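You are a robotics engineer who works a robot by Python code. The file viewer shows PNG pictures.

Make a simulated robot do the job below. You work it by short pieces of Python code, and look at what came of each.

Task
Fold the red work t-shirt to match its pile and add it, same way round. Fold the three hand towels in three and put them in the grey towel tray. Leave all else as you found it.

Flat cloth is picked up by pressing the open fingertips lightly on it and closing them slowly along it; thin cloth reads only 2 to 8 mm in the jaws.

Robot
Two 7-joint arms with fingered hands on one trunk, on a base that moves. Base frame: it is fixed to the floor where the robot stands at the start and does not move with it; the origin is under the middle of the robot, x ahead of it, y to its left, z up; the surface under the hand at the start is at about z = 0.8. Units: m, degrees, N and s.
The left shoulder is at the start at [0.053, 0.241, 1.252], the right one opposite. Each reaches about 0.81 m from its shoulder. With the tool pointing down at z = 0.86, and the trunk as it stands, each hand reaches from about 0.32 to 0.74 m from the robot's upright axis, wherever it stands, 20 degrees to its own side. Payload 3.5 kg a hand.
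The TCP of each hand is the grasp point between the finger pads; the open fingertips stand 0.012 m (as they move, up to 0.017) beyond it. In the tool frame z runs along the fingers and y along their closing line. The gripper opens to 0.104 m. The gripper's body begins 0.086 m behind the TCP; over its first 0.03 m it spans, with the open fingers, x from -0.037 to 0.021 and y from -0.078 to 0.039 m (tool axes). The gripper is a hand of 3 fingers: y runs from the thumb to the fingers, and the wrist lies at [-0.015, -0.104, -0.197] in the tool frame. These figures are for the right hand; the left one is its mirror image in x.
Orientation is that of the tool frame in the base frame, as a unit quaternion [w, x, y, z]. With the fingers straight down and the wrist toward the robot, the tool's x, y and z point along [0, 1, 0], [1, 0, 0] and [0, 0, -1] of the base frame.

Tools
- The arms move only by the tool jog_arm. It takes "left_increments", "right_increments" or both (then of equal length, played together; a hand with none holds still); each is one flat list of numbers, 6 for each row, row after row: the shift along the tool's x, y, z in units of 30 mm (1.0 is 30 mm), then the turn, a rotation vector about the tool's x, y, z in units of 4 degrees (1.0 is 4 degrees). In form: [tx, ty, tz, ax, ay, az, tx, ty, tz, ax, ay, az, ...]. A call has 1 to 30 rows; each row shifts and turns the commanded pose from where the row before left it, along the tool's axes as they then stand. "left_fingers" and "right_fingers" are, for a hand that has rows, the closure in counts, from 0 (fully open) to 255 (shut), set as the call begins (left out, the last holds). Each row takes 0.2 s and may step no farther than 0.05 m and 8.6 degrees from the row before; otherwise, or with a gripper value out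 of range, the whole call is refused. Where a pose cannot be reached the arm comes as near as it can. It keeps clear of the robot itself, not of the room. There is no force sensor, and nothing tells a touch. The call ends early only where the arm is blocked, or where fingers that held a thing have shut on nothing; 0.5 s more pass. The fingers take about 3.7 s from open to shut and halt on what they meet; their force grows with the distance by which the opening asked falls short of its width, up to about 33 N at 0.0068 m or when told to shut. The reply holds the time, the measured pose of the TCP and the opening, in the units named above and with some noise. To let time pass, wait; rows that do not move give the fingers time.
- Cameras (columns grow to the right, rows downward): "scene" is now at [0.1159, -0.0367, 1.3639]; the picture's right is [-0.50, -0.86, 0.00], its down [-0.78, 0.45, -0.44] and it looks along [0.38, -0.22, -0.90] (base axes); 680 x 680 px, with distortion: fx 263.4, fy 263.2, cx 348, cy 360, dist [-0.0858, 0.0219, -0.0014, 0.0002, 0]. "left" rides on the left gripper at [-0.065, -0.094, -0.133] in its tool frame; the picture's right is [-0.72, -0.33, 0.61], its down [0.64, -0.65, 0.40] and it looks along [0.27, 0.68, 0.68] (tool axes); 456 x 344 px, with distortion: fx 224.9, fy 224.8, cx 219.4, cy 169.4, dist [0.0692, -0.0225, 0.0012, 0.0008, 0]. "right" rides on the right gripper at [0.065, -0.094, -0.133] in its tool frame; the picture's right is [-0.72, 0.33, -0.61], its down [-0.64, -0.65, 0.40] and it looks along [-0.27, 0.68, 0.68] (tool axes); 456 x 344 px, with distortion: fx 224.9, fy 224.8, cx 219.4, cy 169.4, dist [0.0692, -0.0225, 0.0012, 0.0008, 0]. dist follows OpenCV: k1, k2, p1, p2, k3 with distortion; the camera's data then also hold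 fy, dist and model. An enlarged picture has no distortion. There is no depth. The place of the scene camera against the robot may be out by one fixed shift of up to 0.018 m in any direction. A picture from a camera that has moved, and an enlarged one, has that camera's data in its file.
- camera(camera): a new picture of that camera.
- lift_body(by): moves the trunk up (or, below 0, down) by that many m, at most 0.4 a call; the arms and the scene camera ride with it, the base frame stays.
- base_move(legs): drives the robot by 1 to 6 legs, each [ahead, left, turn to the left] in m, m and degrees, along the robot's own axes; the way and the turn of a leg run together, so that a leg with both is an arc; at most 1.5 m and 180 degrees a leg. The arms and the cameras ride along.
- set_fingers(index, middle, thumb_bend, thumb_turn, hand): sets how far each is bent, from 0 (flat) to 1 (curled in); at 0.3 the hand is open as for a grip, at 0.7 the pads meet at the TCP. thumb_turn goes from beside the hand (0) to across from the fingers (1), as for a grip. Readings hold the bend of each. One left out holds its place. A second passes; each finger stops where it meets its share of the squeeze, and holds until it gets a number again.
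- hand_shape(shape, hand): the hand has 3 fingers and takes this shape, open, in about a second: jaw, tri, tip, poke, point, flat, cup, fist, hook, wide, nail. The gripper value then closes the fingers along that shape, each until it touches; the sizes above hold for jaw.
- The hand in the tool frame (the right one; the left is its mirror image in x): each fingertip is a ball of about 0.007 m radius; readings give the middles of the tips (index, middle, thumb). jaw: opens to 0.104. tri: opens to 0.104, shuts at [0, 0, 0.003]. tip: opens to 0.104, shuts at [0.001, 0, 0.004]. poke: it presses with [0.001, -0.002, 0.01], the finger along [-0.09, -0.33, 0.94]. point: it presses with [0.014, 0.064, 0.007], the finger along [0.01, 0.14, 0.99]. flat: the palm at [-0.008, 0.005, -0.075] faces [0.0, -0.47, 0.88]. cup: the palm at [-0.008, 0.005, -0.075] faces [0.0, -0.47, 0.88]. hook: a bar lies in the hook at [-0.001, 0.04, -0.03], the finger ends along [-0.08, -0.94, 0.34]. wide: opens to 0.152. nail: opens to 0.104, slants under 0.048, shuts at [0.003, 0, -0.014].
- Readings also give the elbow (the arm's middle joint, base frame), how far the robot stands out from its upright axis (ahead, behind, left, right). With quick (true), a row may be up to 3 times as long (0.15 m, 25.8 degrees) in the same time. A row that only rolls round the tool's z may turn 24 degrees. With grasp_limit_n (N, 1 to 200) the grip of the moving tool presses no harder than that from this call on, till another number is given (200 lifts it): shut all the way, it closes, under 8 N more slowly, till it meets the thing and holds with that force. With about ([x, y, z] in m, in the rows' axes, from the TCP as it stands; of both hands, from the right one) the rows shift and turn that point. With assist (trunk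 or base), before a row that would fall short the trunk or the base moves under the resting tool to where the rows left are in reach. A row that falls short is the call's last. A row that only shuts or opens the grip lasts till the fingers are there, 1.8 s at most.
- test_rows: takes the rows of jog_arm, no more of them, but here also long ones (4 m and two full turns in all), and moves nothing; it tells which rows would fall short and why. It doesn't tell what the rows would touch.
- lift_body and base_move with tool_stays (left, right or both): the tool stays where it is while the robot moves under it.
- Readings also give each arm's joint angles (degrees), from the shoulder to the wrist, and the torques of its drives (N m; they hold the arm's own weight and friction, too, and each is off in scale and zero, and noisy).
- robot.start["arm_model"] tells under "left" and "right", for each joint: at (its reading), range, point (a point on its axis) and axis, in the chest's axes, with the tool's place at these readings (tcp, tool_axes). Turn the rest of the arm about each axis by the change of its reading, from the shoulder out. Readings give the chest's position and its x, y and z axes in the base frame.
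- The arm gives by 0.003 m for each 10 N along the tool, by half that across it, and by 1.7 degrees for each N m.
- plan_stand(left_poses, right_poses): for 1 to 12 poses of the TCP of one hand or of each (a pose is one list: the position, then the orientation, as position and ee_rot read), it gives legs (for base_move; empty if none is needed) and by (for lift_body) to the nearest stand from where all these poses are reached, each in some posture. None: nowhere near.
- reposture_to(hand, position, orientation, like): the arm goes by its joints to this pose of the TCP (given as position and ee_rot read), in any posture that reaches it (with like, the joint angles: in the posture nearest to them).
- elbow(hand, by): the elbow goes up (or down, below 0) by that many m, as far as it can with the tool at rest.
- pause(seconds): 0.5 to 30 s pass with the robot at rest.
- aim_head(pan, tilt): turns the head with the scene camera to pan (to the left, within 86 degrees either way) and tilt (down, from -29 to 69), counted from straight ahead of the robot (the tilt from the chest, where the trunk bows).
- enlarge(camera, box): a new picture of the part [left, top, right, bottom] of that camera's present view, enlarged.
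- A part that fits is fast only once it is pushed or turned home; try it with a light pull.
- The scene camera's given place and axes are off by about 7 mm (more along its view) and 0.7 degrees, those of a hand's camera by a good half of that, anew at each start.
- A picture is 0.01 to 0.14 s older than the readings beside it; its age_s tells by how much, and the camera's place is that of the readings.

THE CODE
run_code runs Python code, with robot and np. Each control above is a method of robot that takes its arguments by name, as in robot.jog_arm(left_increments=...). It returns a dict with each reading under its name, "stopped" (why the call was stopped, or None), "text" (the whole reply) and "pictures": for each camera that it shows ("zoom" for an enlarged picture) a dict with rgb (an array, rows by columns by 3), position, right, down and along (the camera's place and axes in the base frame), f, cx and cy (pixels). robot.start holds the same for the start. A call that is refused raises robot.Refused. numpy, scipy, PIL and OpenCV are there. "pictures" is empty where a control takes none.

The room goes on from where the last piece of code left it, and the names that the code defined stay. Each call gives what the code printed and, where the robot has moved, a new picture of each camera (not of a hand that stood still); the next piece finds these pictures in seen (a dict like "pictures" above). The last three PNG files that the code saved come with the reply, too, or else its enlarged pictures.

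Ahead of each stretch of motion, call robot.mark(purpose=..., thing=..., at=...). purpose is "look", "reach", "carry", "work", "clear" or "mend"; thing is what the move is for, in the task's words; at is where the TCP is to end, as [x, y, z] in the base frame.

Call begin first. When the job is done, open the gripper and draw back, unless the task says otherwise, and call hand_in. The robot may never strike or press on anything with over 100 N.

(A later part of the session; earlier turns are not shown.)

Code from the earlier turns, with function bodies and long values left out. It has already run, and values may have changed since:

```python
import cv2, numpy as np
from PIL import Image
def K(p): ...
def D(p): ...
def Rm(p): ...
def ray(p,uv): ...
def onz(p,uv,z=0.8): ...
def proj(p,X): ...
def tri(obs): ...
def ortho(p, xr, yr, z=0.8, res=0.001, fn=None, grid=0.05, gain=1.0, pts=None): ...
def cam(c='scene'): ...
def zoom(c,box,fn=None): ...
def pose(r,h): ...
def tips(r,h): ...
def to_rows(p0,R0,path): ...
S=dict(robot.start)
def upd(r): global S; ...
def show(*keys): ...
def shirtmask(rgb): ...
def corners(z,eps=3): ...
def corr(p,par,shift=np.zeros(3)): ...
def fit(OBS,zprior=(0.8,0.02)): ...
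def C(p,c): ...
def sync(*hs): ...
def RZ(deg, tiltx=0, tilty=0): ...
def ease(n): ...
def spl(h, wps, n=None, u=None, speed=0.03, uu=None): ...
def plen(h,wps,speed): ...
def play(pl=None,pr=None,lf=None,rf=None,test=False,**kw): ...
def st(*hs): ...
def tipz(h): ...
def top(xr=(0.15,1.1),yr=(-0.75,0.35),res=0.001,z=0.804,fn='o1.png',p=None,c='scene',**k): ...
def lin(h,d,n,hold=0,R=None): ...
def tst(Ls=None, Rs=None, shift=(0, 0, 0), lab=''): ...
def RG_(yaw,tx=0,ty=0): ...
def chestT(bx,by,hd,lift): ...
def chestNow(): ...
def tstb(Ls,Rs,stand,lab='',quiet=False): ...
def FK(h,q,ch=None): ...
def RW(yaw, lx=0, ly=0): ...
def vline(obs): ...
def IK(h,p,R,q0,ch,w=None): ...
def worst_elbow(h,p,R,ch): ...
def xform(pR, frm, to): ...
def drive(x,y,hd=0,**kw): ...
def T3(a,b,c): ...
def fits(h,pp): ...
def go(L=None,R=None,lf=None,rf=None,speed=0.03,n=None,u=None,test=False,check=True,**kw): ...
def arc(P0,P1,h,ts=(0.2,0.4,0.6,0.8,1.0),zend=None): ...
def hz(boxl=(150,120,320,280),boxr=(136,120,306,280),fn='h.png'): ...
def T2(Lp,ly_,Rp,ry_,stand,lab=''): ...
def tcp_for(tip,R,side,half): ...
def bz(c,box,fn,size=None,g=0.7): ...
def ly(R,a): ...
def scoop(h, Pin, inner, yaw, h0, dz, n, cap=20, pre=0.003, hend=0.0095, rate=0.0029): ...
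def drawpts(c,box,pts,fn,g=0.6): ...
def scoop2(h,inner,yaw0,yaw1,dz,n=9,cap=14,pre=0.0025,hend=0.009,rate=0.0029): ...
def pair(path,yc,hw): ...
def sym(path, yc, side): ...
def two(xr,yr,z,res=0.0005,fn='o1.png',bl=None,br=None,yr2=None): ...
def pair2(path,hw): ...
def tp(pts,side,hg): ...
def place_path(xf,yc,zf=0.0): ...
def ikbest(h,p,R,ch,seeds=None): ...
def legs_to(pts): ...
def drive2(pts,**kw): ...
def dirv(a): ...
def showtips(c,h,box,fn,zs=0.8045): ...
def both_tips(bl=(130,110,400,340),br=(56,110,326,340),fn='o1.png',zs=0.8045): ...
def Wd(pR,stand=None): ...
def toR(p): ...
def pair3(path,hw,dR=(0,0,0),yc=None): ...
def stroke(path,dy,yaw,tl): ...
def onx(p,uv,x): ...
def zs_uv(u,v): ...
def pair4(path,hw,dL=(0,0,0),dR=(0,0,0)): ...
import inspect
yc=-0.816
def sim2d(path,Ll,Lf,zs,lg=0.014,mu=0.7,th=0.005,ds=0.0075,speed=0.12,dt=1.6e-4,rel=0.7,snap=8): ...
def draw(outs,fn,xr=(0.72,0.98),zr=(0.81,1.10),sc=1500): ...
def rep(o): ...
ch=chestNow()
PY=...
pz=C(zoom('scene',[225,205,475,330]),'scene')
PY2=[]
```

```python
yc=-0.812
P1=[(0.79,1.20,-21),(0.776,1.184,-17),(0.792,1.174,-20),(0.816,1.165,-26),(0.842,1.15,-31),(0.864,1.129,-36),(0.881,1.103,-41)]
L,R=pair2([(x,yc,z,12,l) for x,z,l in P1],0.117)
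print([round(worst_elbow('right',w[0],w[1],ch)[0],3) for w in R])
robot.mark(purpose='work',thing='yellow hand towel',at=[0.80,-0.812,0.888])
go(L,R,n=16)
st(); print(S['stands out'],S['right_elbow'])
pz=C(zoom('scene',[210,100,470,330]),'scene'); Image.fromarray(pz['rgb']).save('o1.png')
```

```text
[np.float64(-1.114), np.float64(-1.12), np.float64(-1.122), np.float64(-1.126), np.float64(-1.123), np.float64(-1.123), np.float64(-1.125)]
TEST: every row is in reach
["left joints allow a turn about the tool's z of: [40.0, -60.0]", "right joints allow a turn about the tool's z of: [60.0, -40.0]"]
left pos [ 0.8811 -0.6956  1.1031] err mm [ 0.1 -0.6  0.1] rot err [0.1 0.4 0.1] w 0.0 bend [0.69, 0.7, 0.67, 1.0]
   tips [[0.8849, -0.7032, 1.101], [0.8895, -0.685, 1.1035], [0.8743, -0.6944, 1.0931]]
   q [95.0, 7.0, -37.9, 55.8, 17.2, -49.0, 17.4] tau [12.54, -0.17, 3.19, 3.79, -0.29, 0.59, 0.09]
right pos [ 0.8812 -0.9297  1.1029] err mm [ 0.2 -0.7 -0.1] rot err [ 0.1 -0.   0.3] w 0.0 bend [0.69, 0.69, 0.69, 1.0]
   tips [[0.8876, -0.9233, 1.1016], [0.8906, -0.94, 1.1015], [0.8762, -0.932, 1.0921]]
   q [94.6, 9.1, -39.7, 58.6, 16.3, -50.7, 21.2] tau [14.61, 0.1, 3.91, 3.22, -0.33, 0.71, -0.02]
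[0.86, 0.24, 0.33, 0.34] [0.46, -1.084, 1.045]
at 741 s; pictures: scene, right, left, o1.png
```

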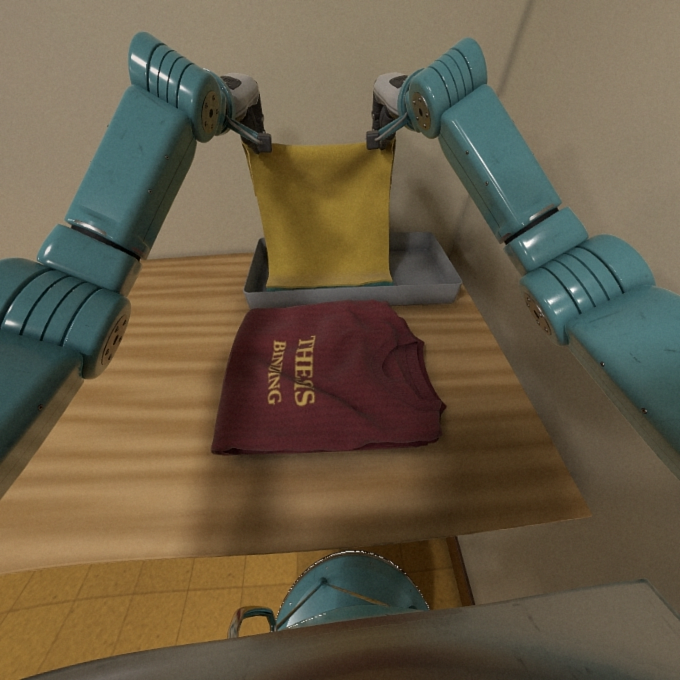

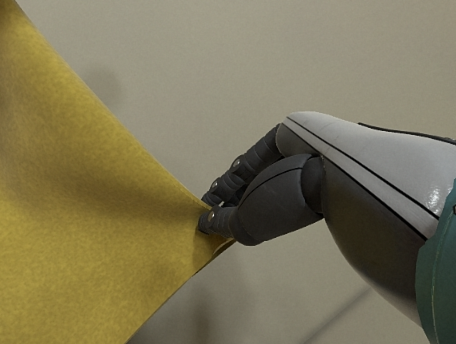

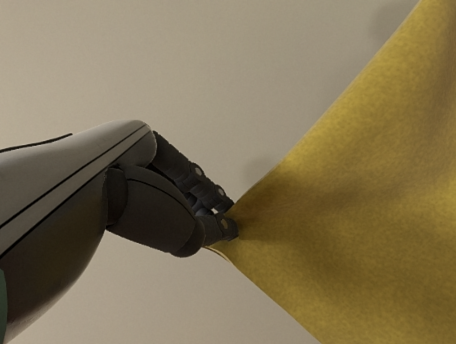

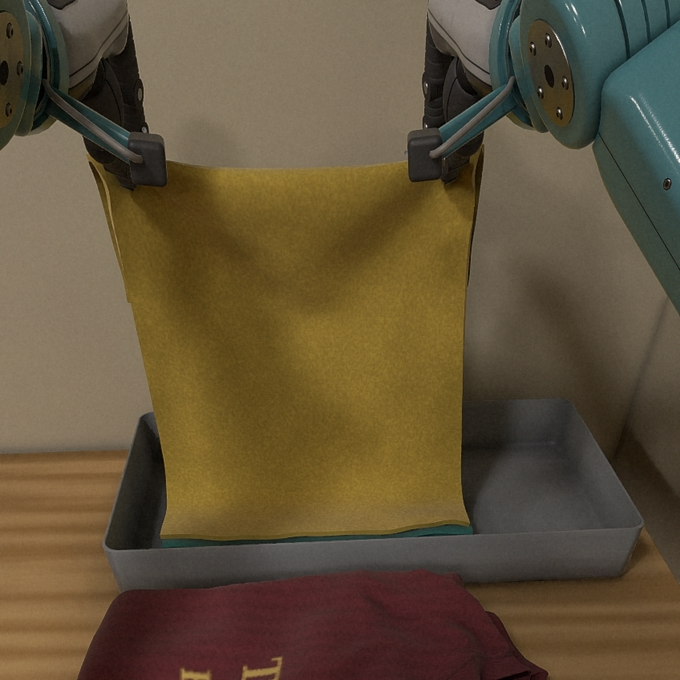

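```python
pz=C(zoom('scene',[255,240,405,310]),'scene'); Image.fromarray(pz['rgb']).save('o1.png')
pz0=C(zoom('scene',[210,100,470,330]),'scene')
for z in (0.84,0.845,0.85,0.855):
    print(z,np.round(onz(pz0,(161,535),z),3),np.round(onz(pz0,(469,522),z),3),np.round(onz(pz0,(320,534),z),3))
lay=[(0.789,1.176),(0.80,1.171),(0.816,1.165),(0.842,1.15),(0.864,1.129),(0.881,1.103)]
c={'a':lay+[(0.893,1.075),(0.891,1.046),(0.882,1.016),(0.886,0.995),(0.893,0.977),(0.885,0.954),(0.863,0.925),(0.835,0.899),(0.81,0.884)],
   'b':lay+[(0.897,1.075),(0.897,1.046),(0.888,1.016),(0.892,0.995),(0.90,0.977),(0.892,0.954),(0.868,0.925),(0.84,0.899),(0.815,0.884)]}
outs=[]
for nm,p_ in c.items():
  for lg in (0.012,0.015,0.018):
    o=sim2d(p_,0.333,0.114,0.84,speed=0.10,snap=16,lg=lg); outs.append(o); print(nm,lg,end=' '); rep(o)
draw(outs,'o2.png',xr=(0.75,0.97),zr=(0.825,1.05))
```

```text
0.84 [[ 0.79  -0.667  0.84 ]] [[ 0.788 -0.964  0.84 ]] [[ 0.78  -0.818  0.84 ]]
0.845 [[ 0.782 -0.669  0.845]] [[ 0.781 -0.962  0.845]] [[ 0.773 -0.818  0.845]]
0.85 [[ 0.775 -0.671  0.85 ]] [[ 0.774 -0.96   0.85 ]] [[ 0.766 -0.818  0.85 ]]
0.855 [[ 0.768 -0.673  0.855]] [[ 0.767 -0.958  0.855]] [[ 0.759 -0.818  0.855]]
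a 0.012 tail 0.782 turns [(20, np.float64(0.933)), (41, np.float64(0.779))] end 0.909 top 0.859 N 60
a 0.015 tail 0.779 turns [(22, np.float64(0.944)), (43, np.float64(0.796))] end 0.911 top 0.861 N 60
a 0.018 tail 0.773 turns [(23, np.float64(0.945)), (44, np.float64(0.801))] end 0.911 top 0.863 N 60
b 0.012 tail 0.782 turns [(21, np.float64(0.94)), (42, np.float64(0.787))] end 0.908 top 0.859 N 60
b 0.015 tail 0.779 turns [(23, np.float64(0.951)), (43, np.float64(0.806))] end 0.918 top 0.861 N 60
b 0.018 tail 0.774 turns [(23, np.float64(0.946)), (44, np.float64(0.805))] end 0.915 top 0.863 N 60
at 743 s; pictures: o1.png, o2.png
```

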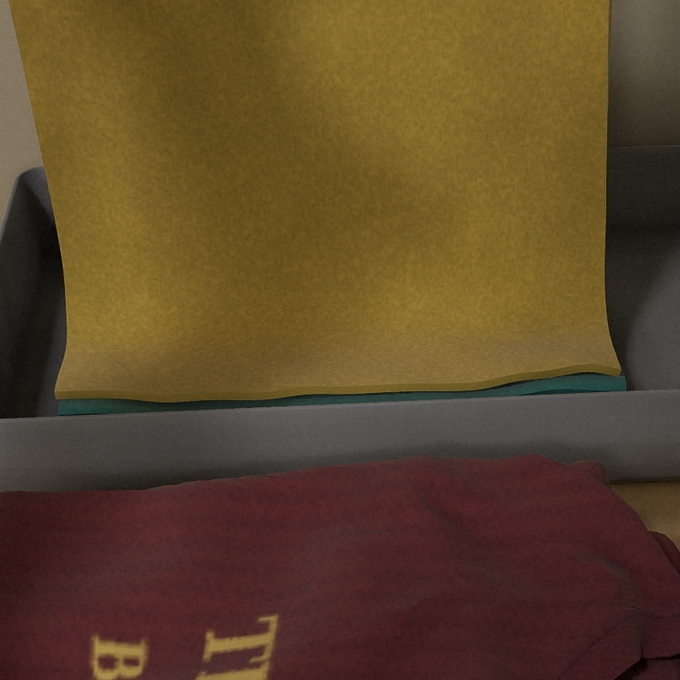

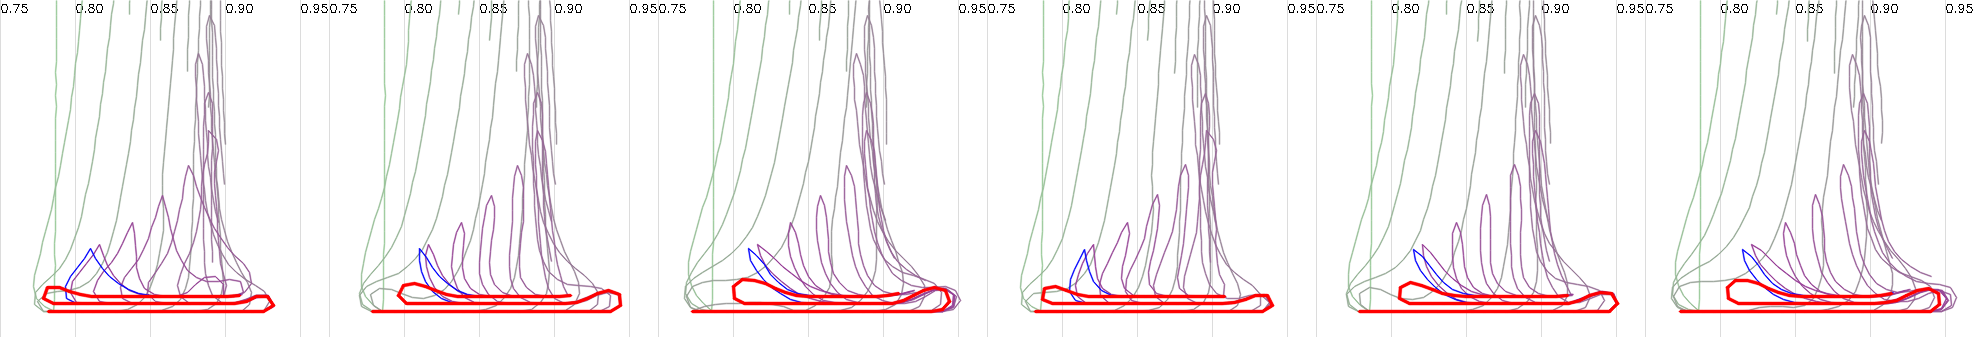

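```python
P2=[(0.891,1.075,-44),(0.888,1.046,-42),(0.880,1.016,-38),(0.883,0.995,-38),(0.889,0.977,-40),(0.881,0.954,-36),(0.859,0.926,-27),(0.833,0.902,-16)]
L,R=pair2([(x,yc,z,12,l) for x,z,l in P2],0.117)
print([round(worst_elbow('right',w[0],w[1],ch)[0],3) for w in R])
go(L,R,n=14)
st(); print(S['stands out'],S['right_elbow'])
pz=C(zoom('scene',[240,170,440,330]),'scene'); Image.fromarray(pz['rgb']).save('o1.png')
a=cam('left'); b=cam('right'); Image.fromarray(np.hstack([a['rgb'],b['rgb']])).resize((1824,688)).save('o3.png')
```

```text
[np.float64(-1.126), np.float64(-1.129), np.float64(-1.132), np.float64(-1.13), np.float64(-1.126), np.float64(-1.128), np.float64(-1.133), np.float64(-1.132)]
TEST: every row is in reach
["left joints allow a turn about the tool's z of: [40.0, -60.0]", "right joints allow a turn about the tool's z of: [60.0, -50.0]"]
left pos [ 0.8337 -0.6953  0.9022] err mm [ 0.7 -0.3  0.2] rot err [-0.   0.4 -0.2] w 0.0 bend [0.7, 0.71, 0.67, 1.0]
   tips [[0.8363, -0.7013, 0.8993], [0.8394, -0.6847, 0.8988], [0.8227, -0.6937, 0.8948]]
   q [81.5, 8.8, -40.3, 58.7, 24.5, -60.4, 17.6] tau [11.55, -0.06, 3.64, 3.7, -0.16, 0.5, 0.02]
right pos [ 0.8331 -0.9299  0.9017] err mm [ 0.1 -0.9 -0.3] rot err [-0.2  0.2  0.2] w 0.0 bend [0.69, 0.7, 0.69, 1.0]
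   tips [[0.8384, -0.9234, 0.8979], [0.8413, -0.9413, 0.8979], [0.8228, -0.9324, 0.894]]
   q [80.8, 10.8, -41.4, 61.7, 24.2, -61.6, 20.8] tau [13.28, 0.09, 3.96, 3.98, -0.35, 0.48, -0.05]
[0.82, 0.24, 0.34, 0.35] [0.444, -1.092, 0.974]
at 747 s; pictures: scene, right, left, o1.png, o3.png
```

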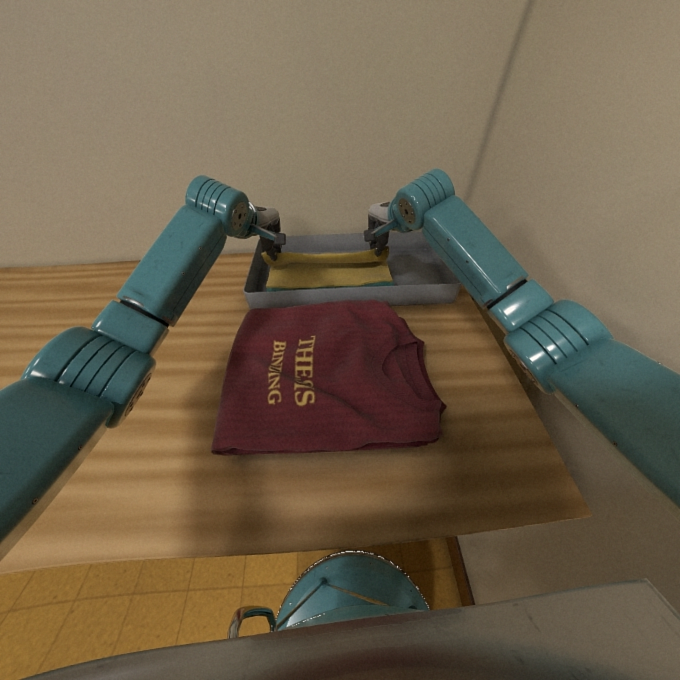

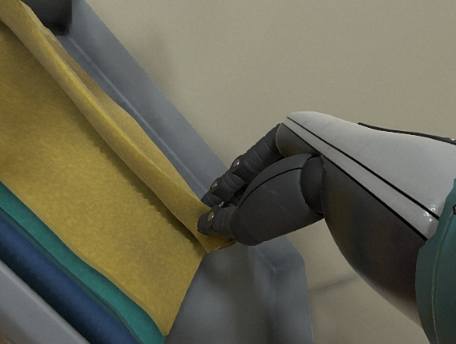

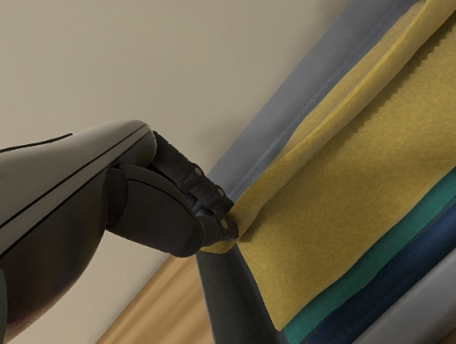

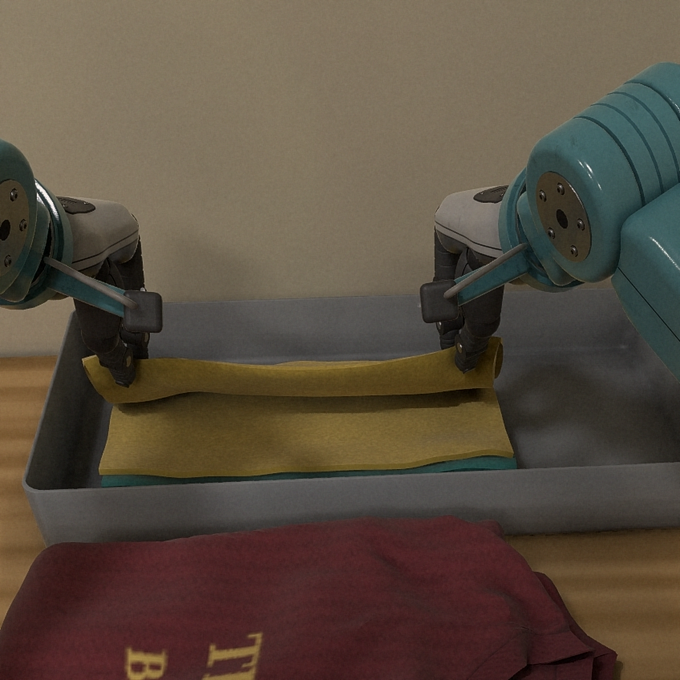

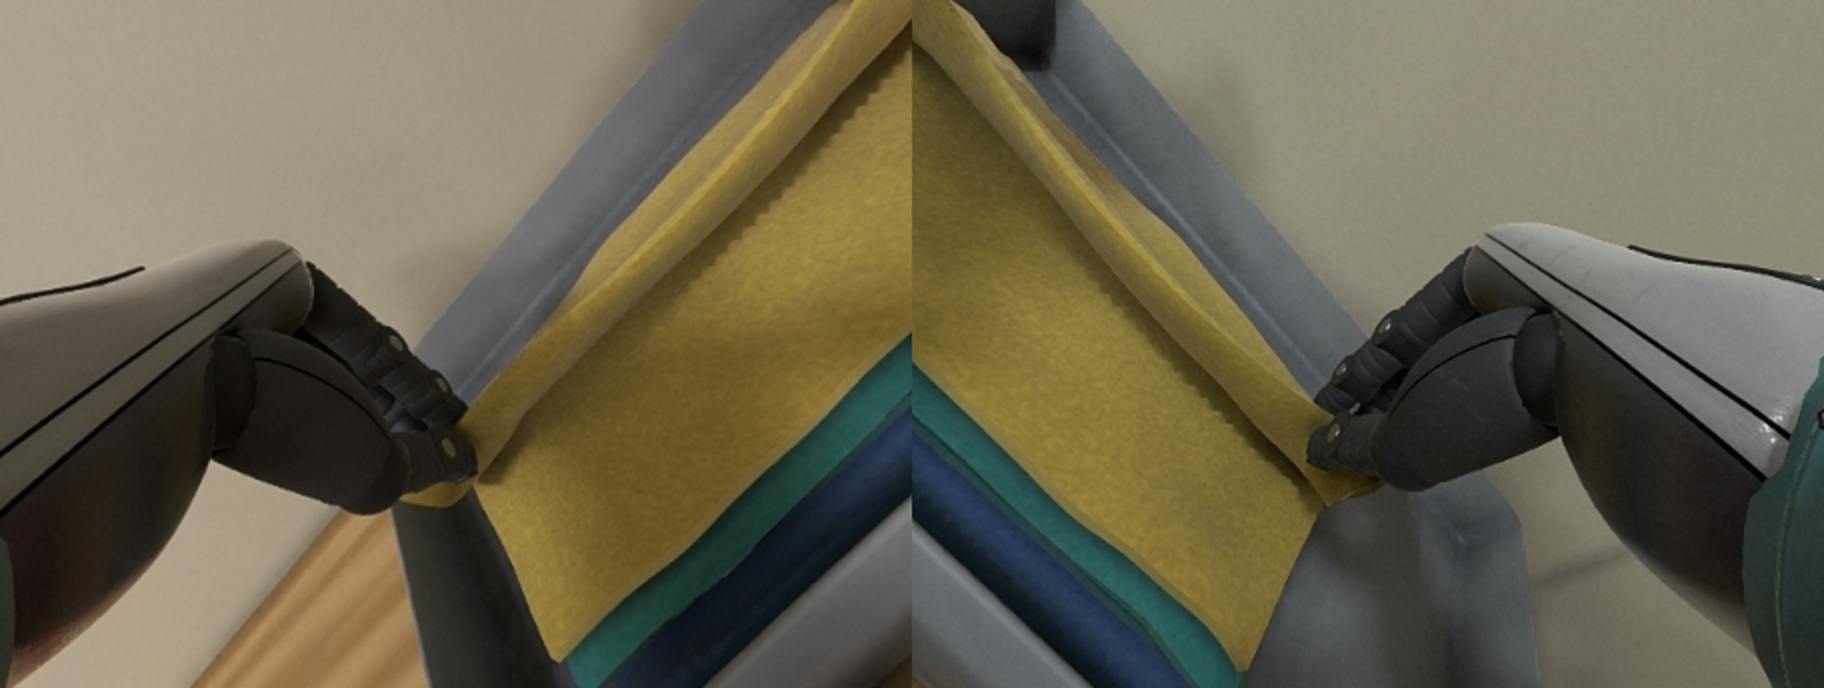

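```python
a=C(cam('left'),'left'); b=C(cam('right'),'right')
print('hemL',tri([(a,(279,330)),(pz,(100,473))])); print('hemR',tri([(b,((1246-912)/2,334)),(pz,(513,455))]))
print('gL',tri([(a,(283,332)),(pz,(102,476))]))
for z in (0.85,0.86,0.87):
    print(z,'far L',np.round(onz(a,(335,88),z),3),np.round(onz(a,(300,123),z),3),'far R',np.round(onz(b,((1185-912)/2,122),z),3),np.round(onz(b,((1100-912)/2,75),z),3),'scene',np.round(onz(pz,(320,362),z),3))
print(a['position'],b['position'],pz['position'])
print('crease mid',tri([(a,(400,55)),(b,((1075-912)/2,100))]))
```

```text
hemL (array([ 0.7836, -0.6665,  0.8423]), [np.float64(0.0011400971293958554), np.float64(0.0011400971293959665)])
hemR (array([ 0.7849, -0.9642,  0.8403]), [np.float64(9.665216725448131e-06), np.float64(9.665216725428524e-06)])
gL (array([ 0.7818, -0.6678,  0.841 ]), [np.float64(0.0011039653522930829), np.float64(0.0011039653522932182)])
0.85 far L [[ 0.911 -0.856  0.85 ]] [[ 0.917 -0.808  0.85 ]] far R [[ 0.914 -0.813  0.85 ]] [[ 0.913 -0.75   0.85 ]] scene [[ 0.907 -0.829  0.85 ]]
0.86 far L [[ 0.896 -0.848  0.86 ]] [[ 0.902 -0.803  0.86 ]] far R [[ 0.899 -0.818  0.86 ]] [[ 0.898 -0.759  0.86 ]] scene [[ 0.889 -0.829  0.86 ]]
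0.87 far L [[ 0.881 -0.84   0.87 ]] [[ 0.887 -0.799  0.87 ]] far R [[ 0.884 -0.823  0.87 ]] [[ 0.883 -0.768  0.87 ]] scene [[ 0.871 -0.829  0.87 ]]
[ 0.6935 -0.7421  0.9977] [ 0.6926 -0.8844  0.9966] [ 0.2615 -0.8143  1.2082]
crease mid (array([ 0.7918, -0.8256,  0.9152]), [np.float64(0.00013514519543587853), np.float64(0.00013514519543578405)])
at 747 s; pictures: none, as the robot has not moved
```

```python
src=inspect.getsource(sim2d)
src=src.replace("def sim2d(path,Ll,Lf,zs,","def sim3(path,Ll,Lf,zs,X0=None,xe=0.92,")
src=src.replace("    V=np.zeros_like(X); m=d;","    if X0 is not None: X=X0.copy()\n    V=np.zeros_like(X); m=d;")
src=src.replace("        gz=X[:,1]+V[:,1]*dt<zs+th/2\n","""        Xn=X+V*dt; Q=np.c_[np.clip(Xn[:,0],0.79,xe-0.012),np.minimum(Xn[:,1],zs-0.012)]; Dd=Xn-Q; rr=np.hypot(Dd[:,0],Dd[:,1])+1e-9; cc=rr<0.012+th/2
        if cc.any():
            nn=Dd[cc]/rr[cc][:,None]; dvn=(0.012+th/2-rr[cc])/dt; tg=np.c_[nn[:,1],-nn[:,0]]; vt_=(V[cc]*tg).sum(1)
            V[cc]+=dvn[:,None]*nn-np.clip(vt_,-mu*dvn,mu*dvn)[:,None]*tg
        gz=X[:,1]+V[:,1]*dt<0.805+th/2
""").replace("dvn=(zs+th/2-X[gz,1])","dvn=(0.805+th/2-X[gz,1])")
exec(src)
done=[(0.782,1.172),(0.795,1.167),(0.816,1.160),(0.842,1.145),(0.864,1.124),(0.881,1.098)]+[(x,z-0.005) for x,z,l in P2]
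st0={}; outs=[]
for lg in (0.011,0.013,0.016):
    o=sim3(done,0.327,0.112,0.837,speed=0.085,snap=8,lg=lg,th=0.004,rel=0.0); st0[lg]=o[0][-1]; outs.append(o); print(lg,end=' '); rep(o)
draw(outs,'o2.png',xr=(0.75,0.98),zr=(0.80,1.0),sc=2000)
```

```text
0.011 tail 0.781 turns [(24, np.float64(0.936)), (44, np.float64(0.833))] end 0.92 top 0.897 N 60
0.013 tail 0.781 turns [(24, np.float64(0.936)), (44, np.float64(0.833))] end 0.921 top 0.897 N 60
0.016 tail 0.781 turns [(25, np.float64(0.939)), (44, np.float64(0.833))] end 0.923 top 0.897 N 60
at 747 s; pictures: o2.png
```

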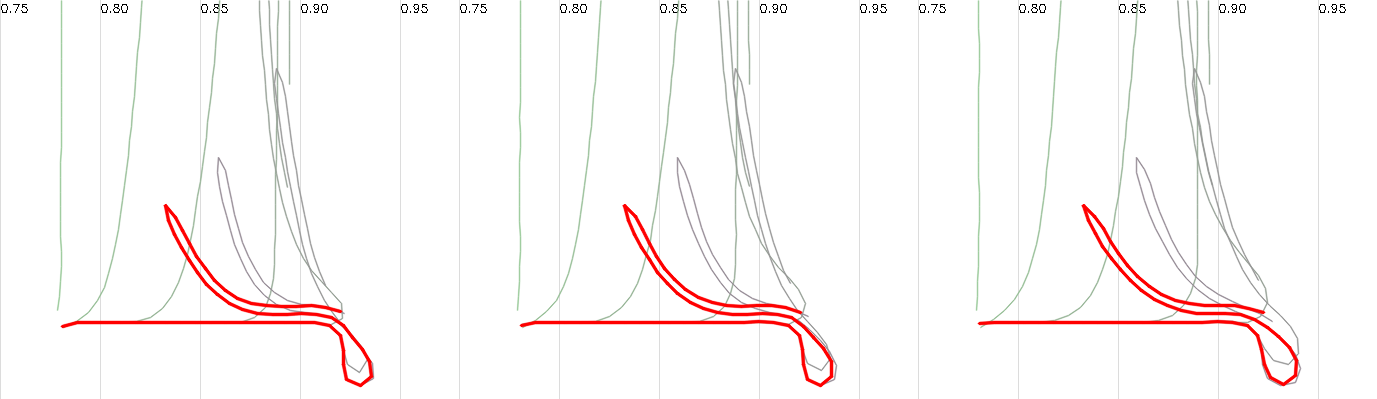

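```python
s0=(0.833,0.897)
c={'plain':[s0,(0.805,0.885),(0.782,0.878)],
 'L1':[s0,(0.82,0.93),(0.825,0.962),(0.85,0.972),(0.878,0.965),(0.872,0.944),(0.848,0.916),(0.82,0.892),(0.797,0.876)],
 'L2':[s0,(0.81,0.925),(0.81,0.958),(0.845,0.972),(0.888,0.965),(0.882,0.944),(0.858,0.916),(0.83,0.892),(0.805,0.876)]}
rows=[]
for nm,p_ in c.items():
  outs=[]
  for lg in (0.011,0.013,0.016):
    o=sim3(p_,0.327,0.112,0.837,X0=st0[lg],speed=0.085,snap=10,lg=lg,th=0.004); outs.append(o); print(nm,lg,end=' '); rep(o)
  draw(outs,'/tmp/r.png',xr=(0.75,0.98),zr=(0.80,0.99),sc=2000); rows.append(np.array(Image.open('/tmp/r.png')))
Image.fromarray(np.vstack(rows)).save('o2.png')
```

```text
plain 0.011 tail 0.782 turns [(21, np.float64(0.932)), (44, np.float64(0.772))] end 0.882 top 0.849 N 60
plain 0.013 tail 0.781 turns [(21, np.float64(0.933)), (44, np.float64(0.773))] end 0.882 top 0.852 N 60
plain 0.016 tail 0.781 turns [(21, np.float64(0.933)), (44, np.float64(0.777))] end 0.885 top 0.857 N 60
L1 0.011 tail 0.782 turns [(18, np.float64(0.914)), (41, np.float64(0.765))] end 0.889 top 0.849 N 60
L1 0.013 tail 0.782 turns [(18, np.float64(0.913)), (41, np.float64(0.761))] end 0.887 top 0.85 N 60
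L1 0.016 tail 0.781 turns [(18, np.float64(0.911)), (41, np.float64(0.757))] end 0.88 top 0.852 N 60
L2 0.011 tail 0.782 turns [(17, np.float64(0.907)), (40, np.float64(0.763))] end 0.892 top 0.848 N 60
L2 0.013 tail 0.782 turns [(17, np.float64(0.906)), (40, np.float64(0.762))] end 0.889 top 0.85 N 60
L2 0.016 tail 0.781 turns [(17, np.float64(0.905)), (40, np.float64(0.758))] end 0.885 top 0.852 N 60
at 747 s; pictures: r.png, o2.png
```

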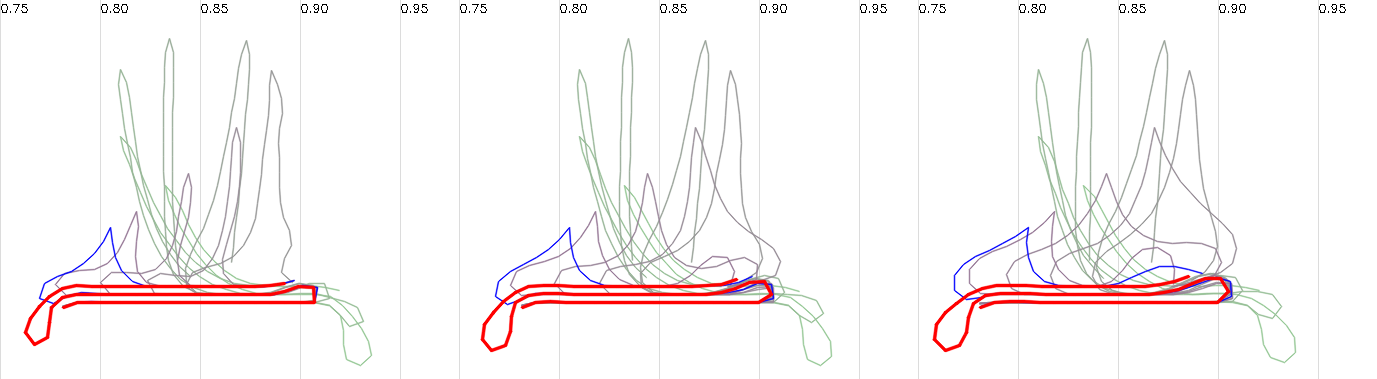

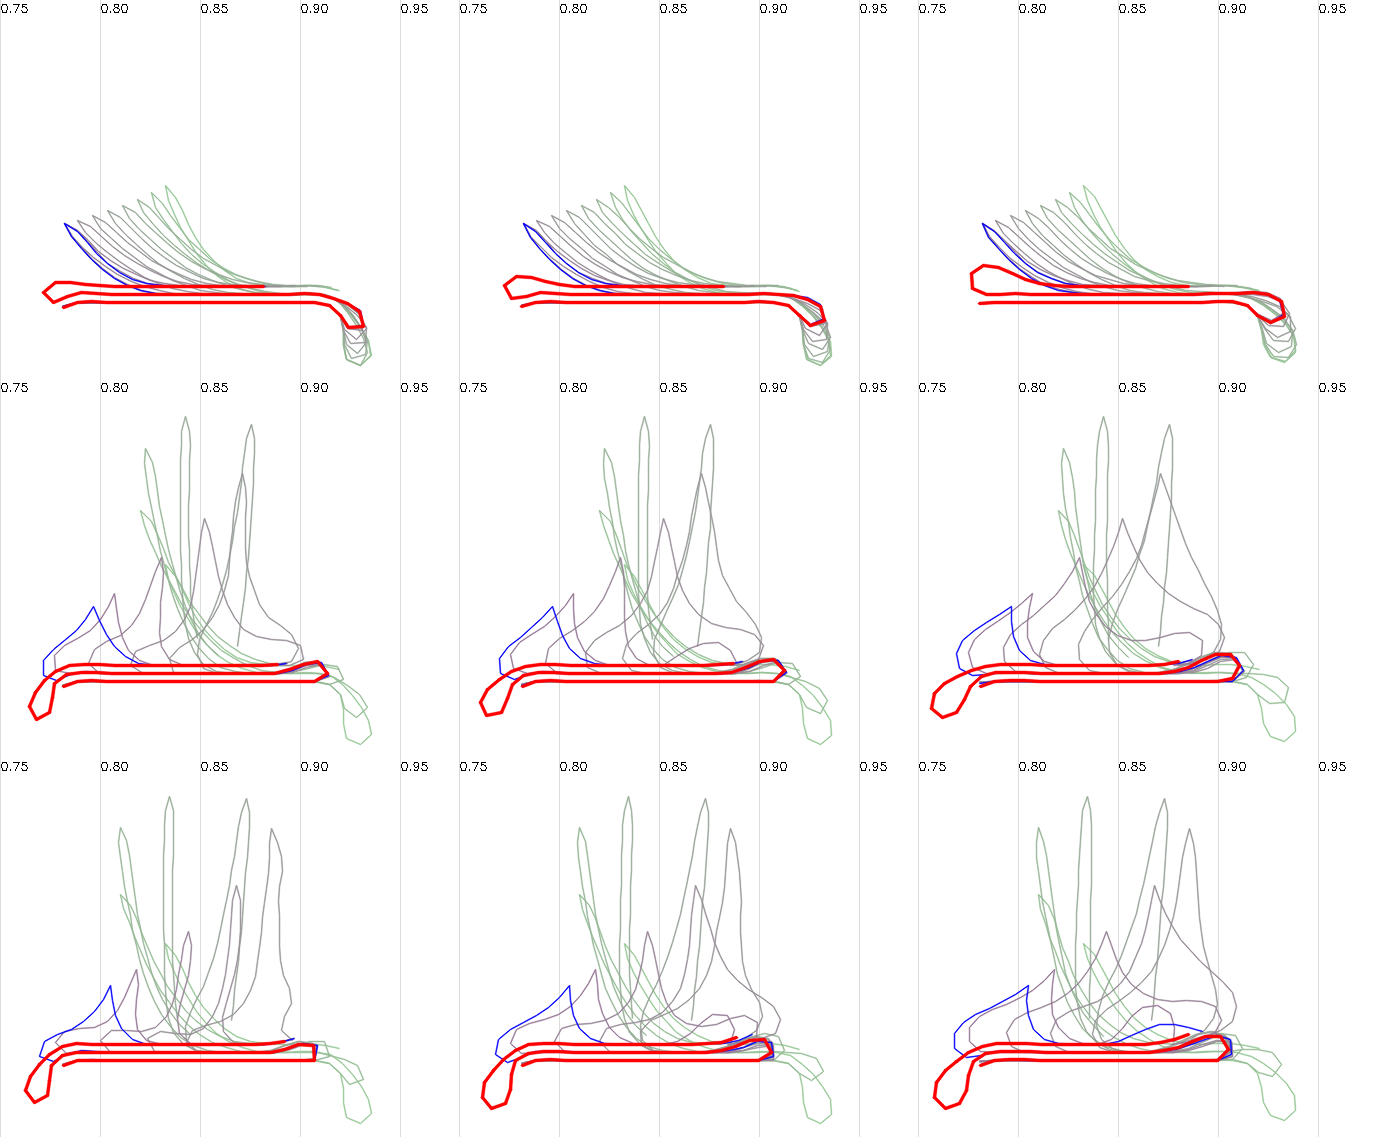

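```python
c={'M1':[s0,(0.838,0.93),(0.85,0.96),(0.872,0.97),(0.895,0.966),(0.885,0.955),(0.862,0.93),(0.832,0.90),(0.80,0.877)],
 'M2':[s0,(0.83,0.93),(0.838,0.96),(0.868,0.97),(0.90,0.966),(0.892,0.954),(0.868,0.928),(0.838,0.90),(0.808,0.877)],
 'M3':[s0,(0.83,0.93),(0.838,0.96),(0.868,0.97),(0.91,0.966),(0.902,0.954),(0.878,0.928),(0.848,0.90),(0.818,0.877)]}
rows=[]
for nm,p_ in c.items():
  outs=[]
  for lg in (0.011,0.013,0.016):
    o=sim3(p_,0.327,0.112,0.837,X0=st0[lg],speed=0.085,snap=12,lg=lg,th=0.004); outs.append(o); print(nm,lg,end=' '); rep(o)
  draw(outs,'/tmp/r.jpg',xr=(0.75,0.98),zr=(0.80,0.99),sc=2000); rows.append(np.array(Image.open('/tmp/r.jpg')))
Image.fromarray(np.vstack(rows)).save('o2.png')
```

```text
M1 0.011 tail 0.781 turns [(23, np.float64(0.934)), (44, np.float64(0.793))] end 0.902 top 0.853 N 60
M1 0.013 tail 0.781 turns [(23, np.float64(0.936)), (44, np.float64(0.793))] end 0.903 top 0.854 N 60
M1 0.016 tail 0.781 turns [(23, np.float64(0.938)), (44, np.float64(0.795))] end 0.904 top 0.857 N 60
M2 0.011 tail 0.782 turns [(20, np.float64(0.923)), (41, np.float64(0.772))] end 0.905 top 0.848 N 60
M2 0.013 tail 0.781 turns [(20, np.float64(0.923)), (41, np.float64(0.773))] end 0.904 top 0.852 N 60
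M2 0.016 tail 0.781 turns [(19, np.float64(0.92)), (41, np.float64(0.766))] end 0.895 top 0.852 N 60
M3 0.011 tail 0.781 turns [(20, np.float64(0.924)), (40, np.float64(0.777))] end 0.916 top 0.851 N 60
M3 0.013 tail 0.781 turns [(20, np.float64(0.927)), (40, np.float64(0.782))] end 0.917 top 0.855 N 60
M3 0.016 tail 0.781 turns [(19, np.float64(0.922)), (40, np.float64(0.775))] end 0.907 top 0.857 N 60
at 747 s; pictures: o2.png
```

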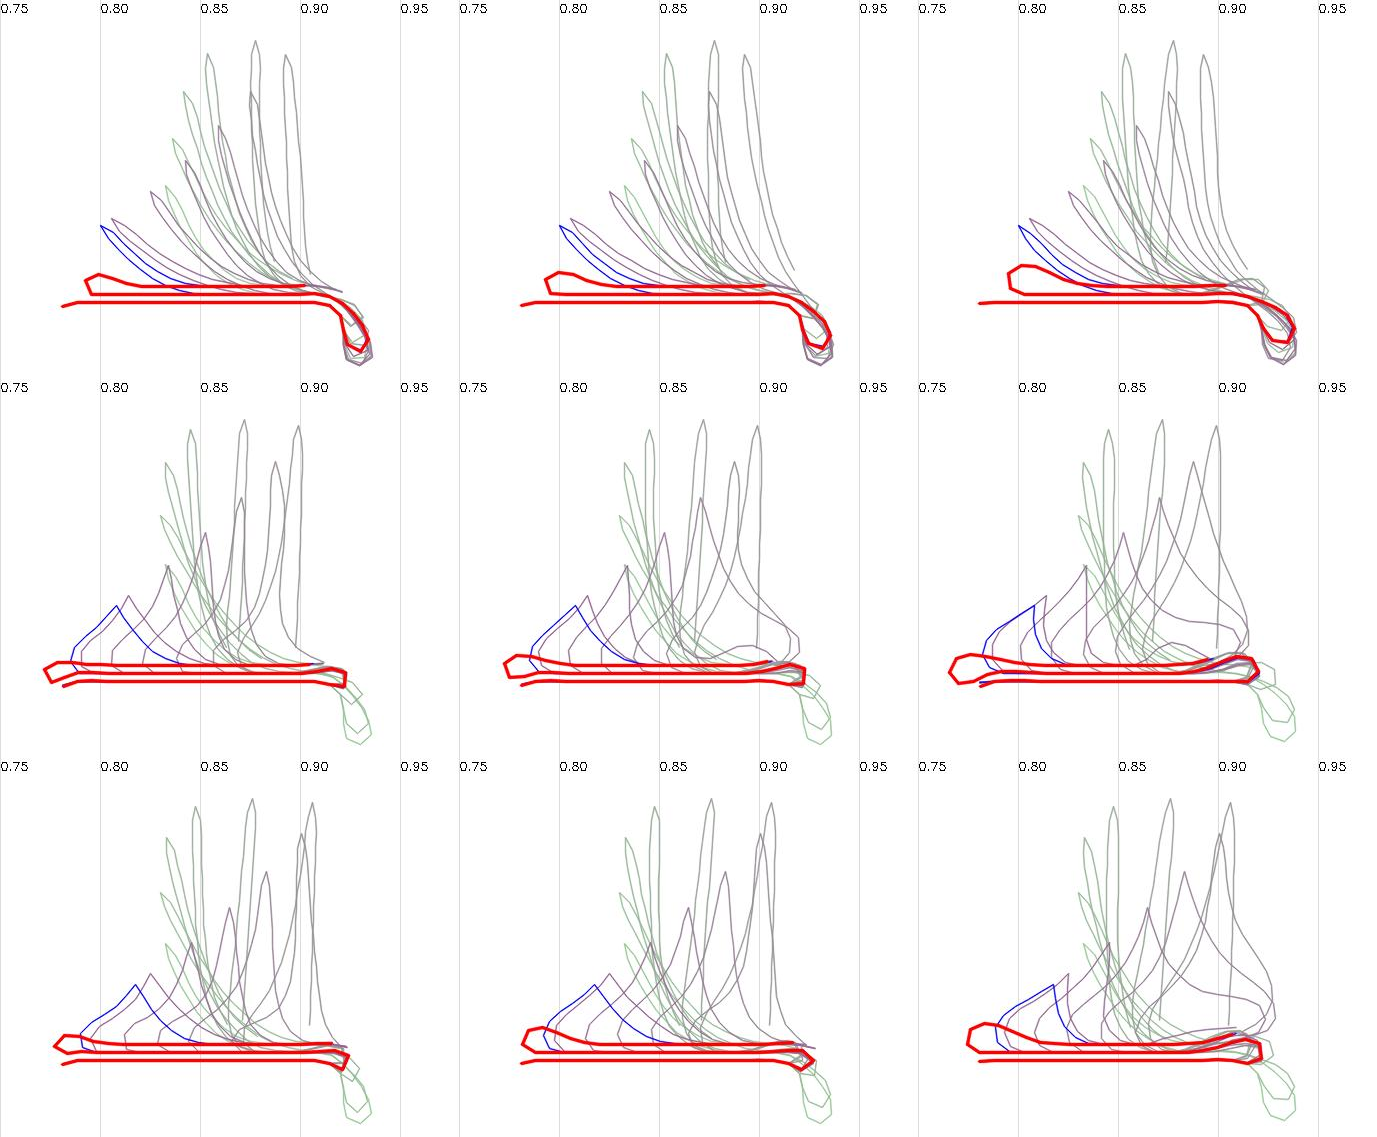

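```python
st()
P3=[(0.829,0.935,-15),(0.835,0.966,-19),(0.868,0.977,-32),(0.907,0.974,-47)]
L,R=pair2([(x,yc,z,12,l) for x,z,l in P3],0.117)
print([round(worst_elbow('right',w[0],w[1],ch)[0],3) for w in R])
robot.mark(purpose='mend',thing='yellow hand towel',at=[0.907,-0.812,0.974])
go(L,R,n=11)
st(); print(S['stands out'],S['right_elbow'])
pz=C(zoom('scene',[240,150,440,330]),'scene'); Image.fromarray(pz['rgb']).save('o1.png')
a=cam('left'); b=cam('right'); Image.fromarray(np.hstack([a['rgb'],b['rgb']])).resize((1824,688)).save('o3.png')
```

```text
left pos [ 0.8337 -0.6953  0.9022] err mm [ 0.7 -0.3  0.2] rot err [-0.   0.4 -0.2] w 0.0 bend [0.7, 0.71, 0.67, 1.0]
   tips [[0.8363, -0.7013, 0.8993], [0.8394, -0.6847, 0.8988], [0.8227, -0.6937, 0.8948]]
   q [81.5, 8.8, -40.3, 58.7, 24.5, -60.4, 17.6] tau [11.55, -0.06, 3.64, 3.7, -0.16, 0.5, 0.02]
right pos [ 0.8331 -0.9299  0.9017] err mm [ 0.1 -0.9 -0.3] rot err [-0.2  0.2  0.2] w 0.0 bend [0.69, 0.7, 0.69, 1.0]
   tips [[0.8384, -0.9234, 0.8979], [0.8413, -0.9413, 0.8979], [0.8228, -0.9324, 0.894]]
   q [80.8, 10.8, -41.4, 61.7, 24.2, -61.6, 20.8] tau [13.28, 0.09, 3.96, 3.98, -0.35, 0.48, -0.05]
[np.float64(-1.133), np.float64(-1.136), np.float64(-1.134), np.float64(-1.114)]
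TEST: every row is in reach
["left joints allow a turn about the tool's z of: [10.0, -50.0]", "right joints allow a turn about the tool's z of: [60.0, -20.0]"]
left pos [ 0.9073 -0.6952  0.9739] err mm [ 0.3 -0.2 -0.1] rot err [0.2 0.1 0.3] w 0.0 bend [0.69, 0.7, 0.67, 1.0]
   tips [[0.9123, -0.7032, 0.9731], [0.9148, -0.6845, 0.9752], [0.9011, -0.6942, 0.9633]]
   q [80.6, 5.4, -37.1, 50.3, -0.5, -27.2, 27.1] tau [12.31, -1.29, 3.18, 4.66, -0.2, 0.49, 0.07]
right pos [ 0.907  -0.9292  0.9741] err mm [ 0.  -0.2  0.1] rot err [0.2 0.  0. ] w 0.0 bend [0.69, 0.69, 0.69, 1.0]
   tips [[0.9135, -0.9227, 0.9735], [0.9169, -0.9407, 0.9737], [0.903, -0.9314, 0.9634]]
   q [80.3, 7.8, -40.3, 53.5, -2.8, -30.1, 33.2] tau [13.42, 0.81, 3.79, 3.87, -0.28, 0.58, 0.01]
[0.88, 0.24, 0.32, 0.34] [0.444, -1.077, 0.972]
at 750 s; pictures: scene, right, left, o1.png, o3.png
```

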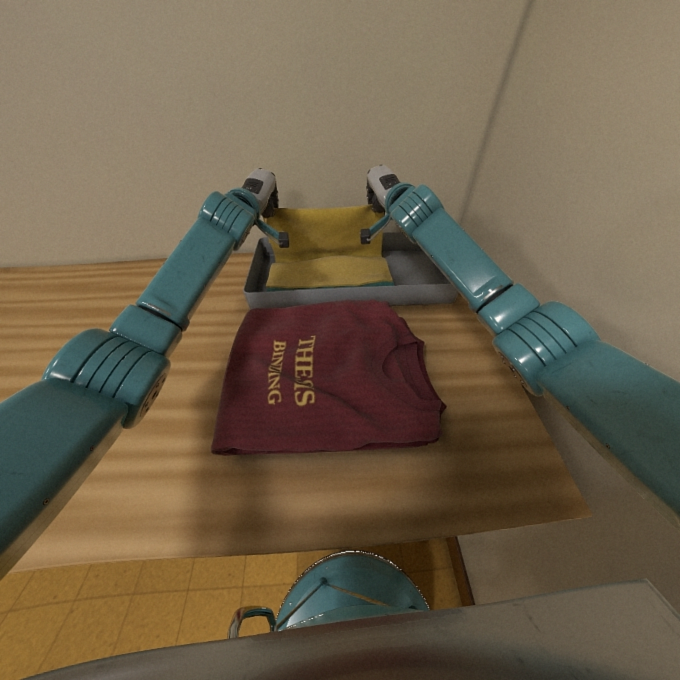

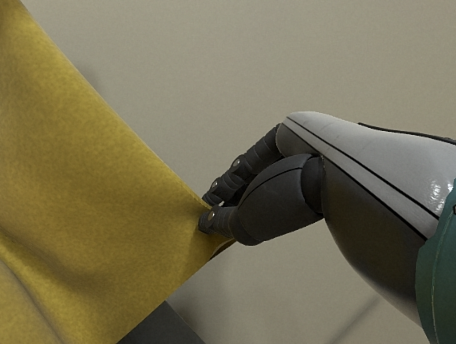

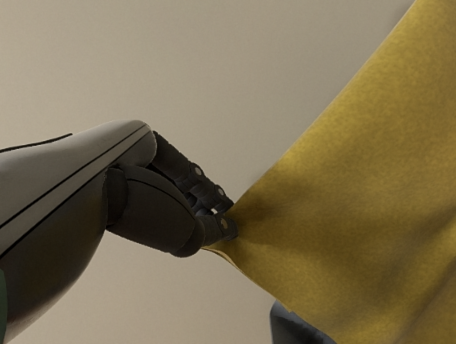

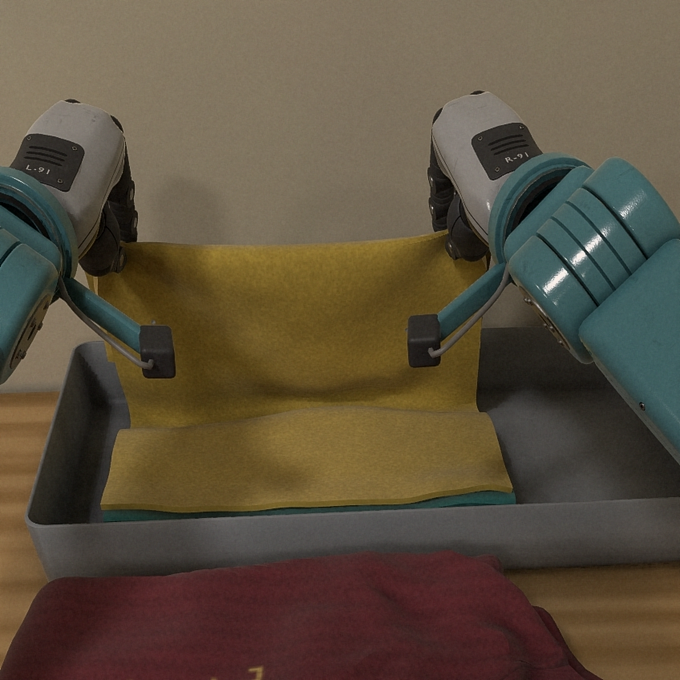

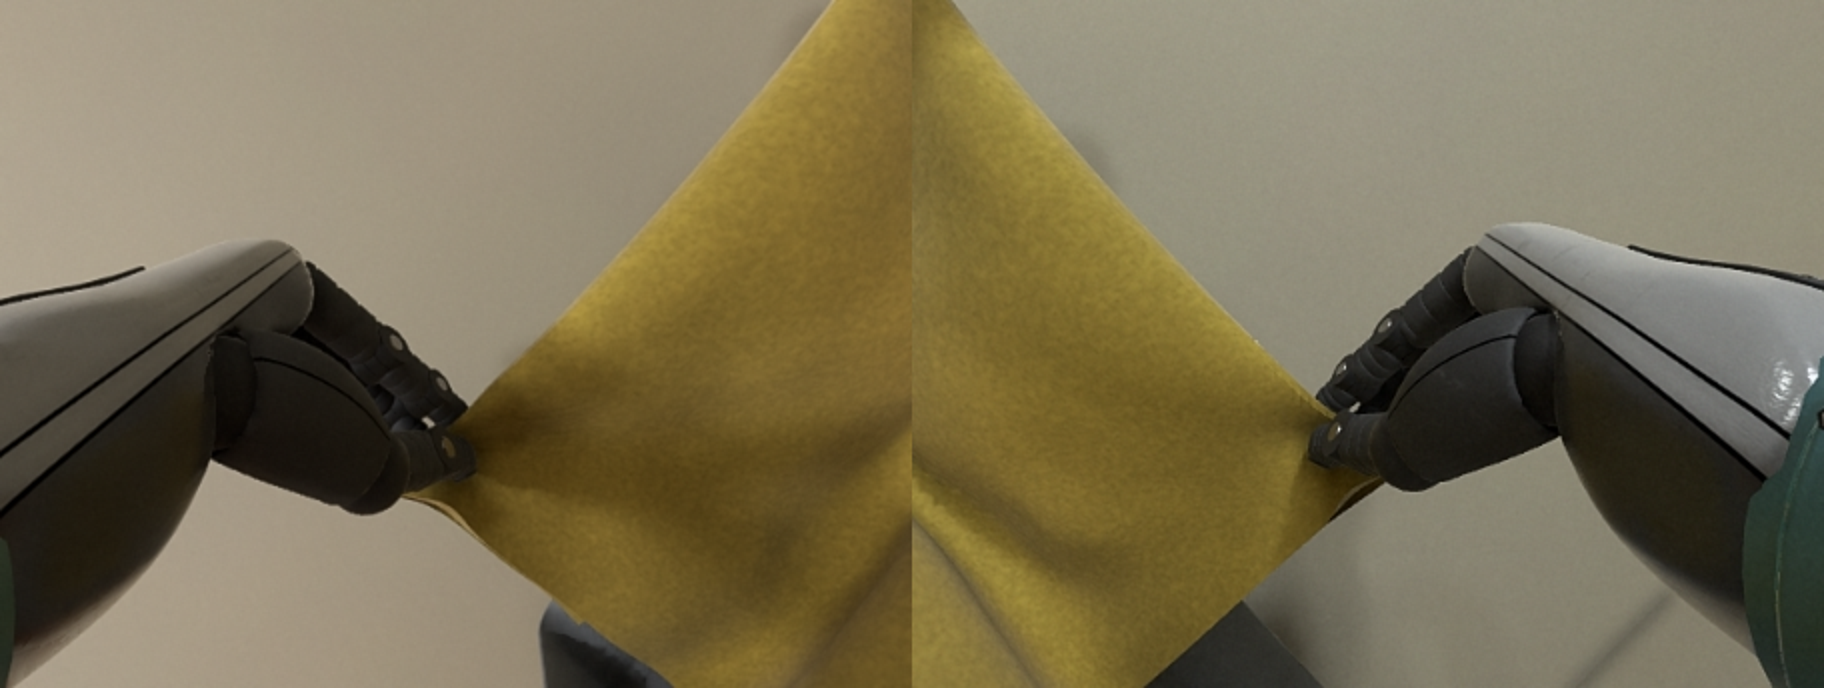

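```python
pz=C(zoom('scene',[255,215,405,305]),'scene'); Image.fromarray(np.clip(pz['rgb']*1.5,0,255).astype(np.uint8)).resize((1360,1360),Image.LANCZOS).save('o1.png')
p0=C(zoom('scene',[240,150,440,330]),'scene')
for z in (0.835,0.843,0.85):
    print(z,[np.round(onz(p0,uv,z)[0],3) for uv in ((118,430),(200,424),(330,407),(487,413),(101,505),(513,490))])
```

```text
0.835 [array([ 0.897, -0.666,  0.835]), array([ 0.901, -0.731,  0.835]), array([ 0.919, -0.837,  0.835]), array([ 0.9  , -0.966,  0.835]), array([ 0.797, -0.664,  0.835]), array([ 0.792, -0.967,  0.835])]
0.843 [array([ 0.883, -0.669,  0.843]), array([ 0.887, -0.733,  0.843]), array([ 0.904, -0.837,  0.843]), array([ 0.886, -0.962,  0.843]), array([ 0.785, -0.667,  0.843]), array([ 0.781, -0.964,  0.843])]
0.85 [array([ 0.871, -0.672,  0.85 ]), array([ 0.875, -0.734,  0.85 ]), array([ 0.892, -0.836,  0.85 ]), array([ 0.874, -0.96 ,  0.85 ]), array([ 0.775, -0.67 ,  0.85 ]), array([ 0.771, -0.961,  0.85 ])]
at 750 s; pictures: o1.png
```

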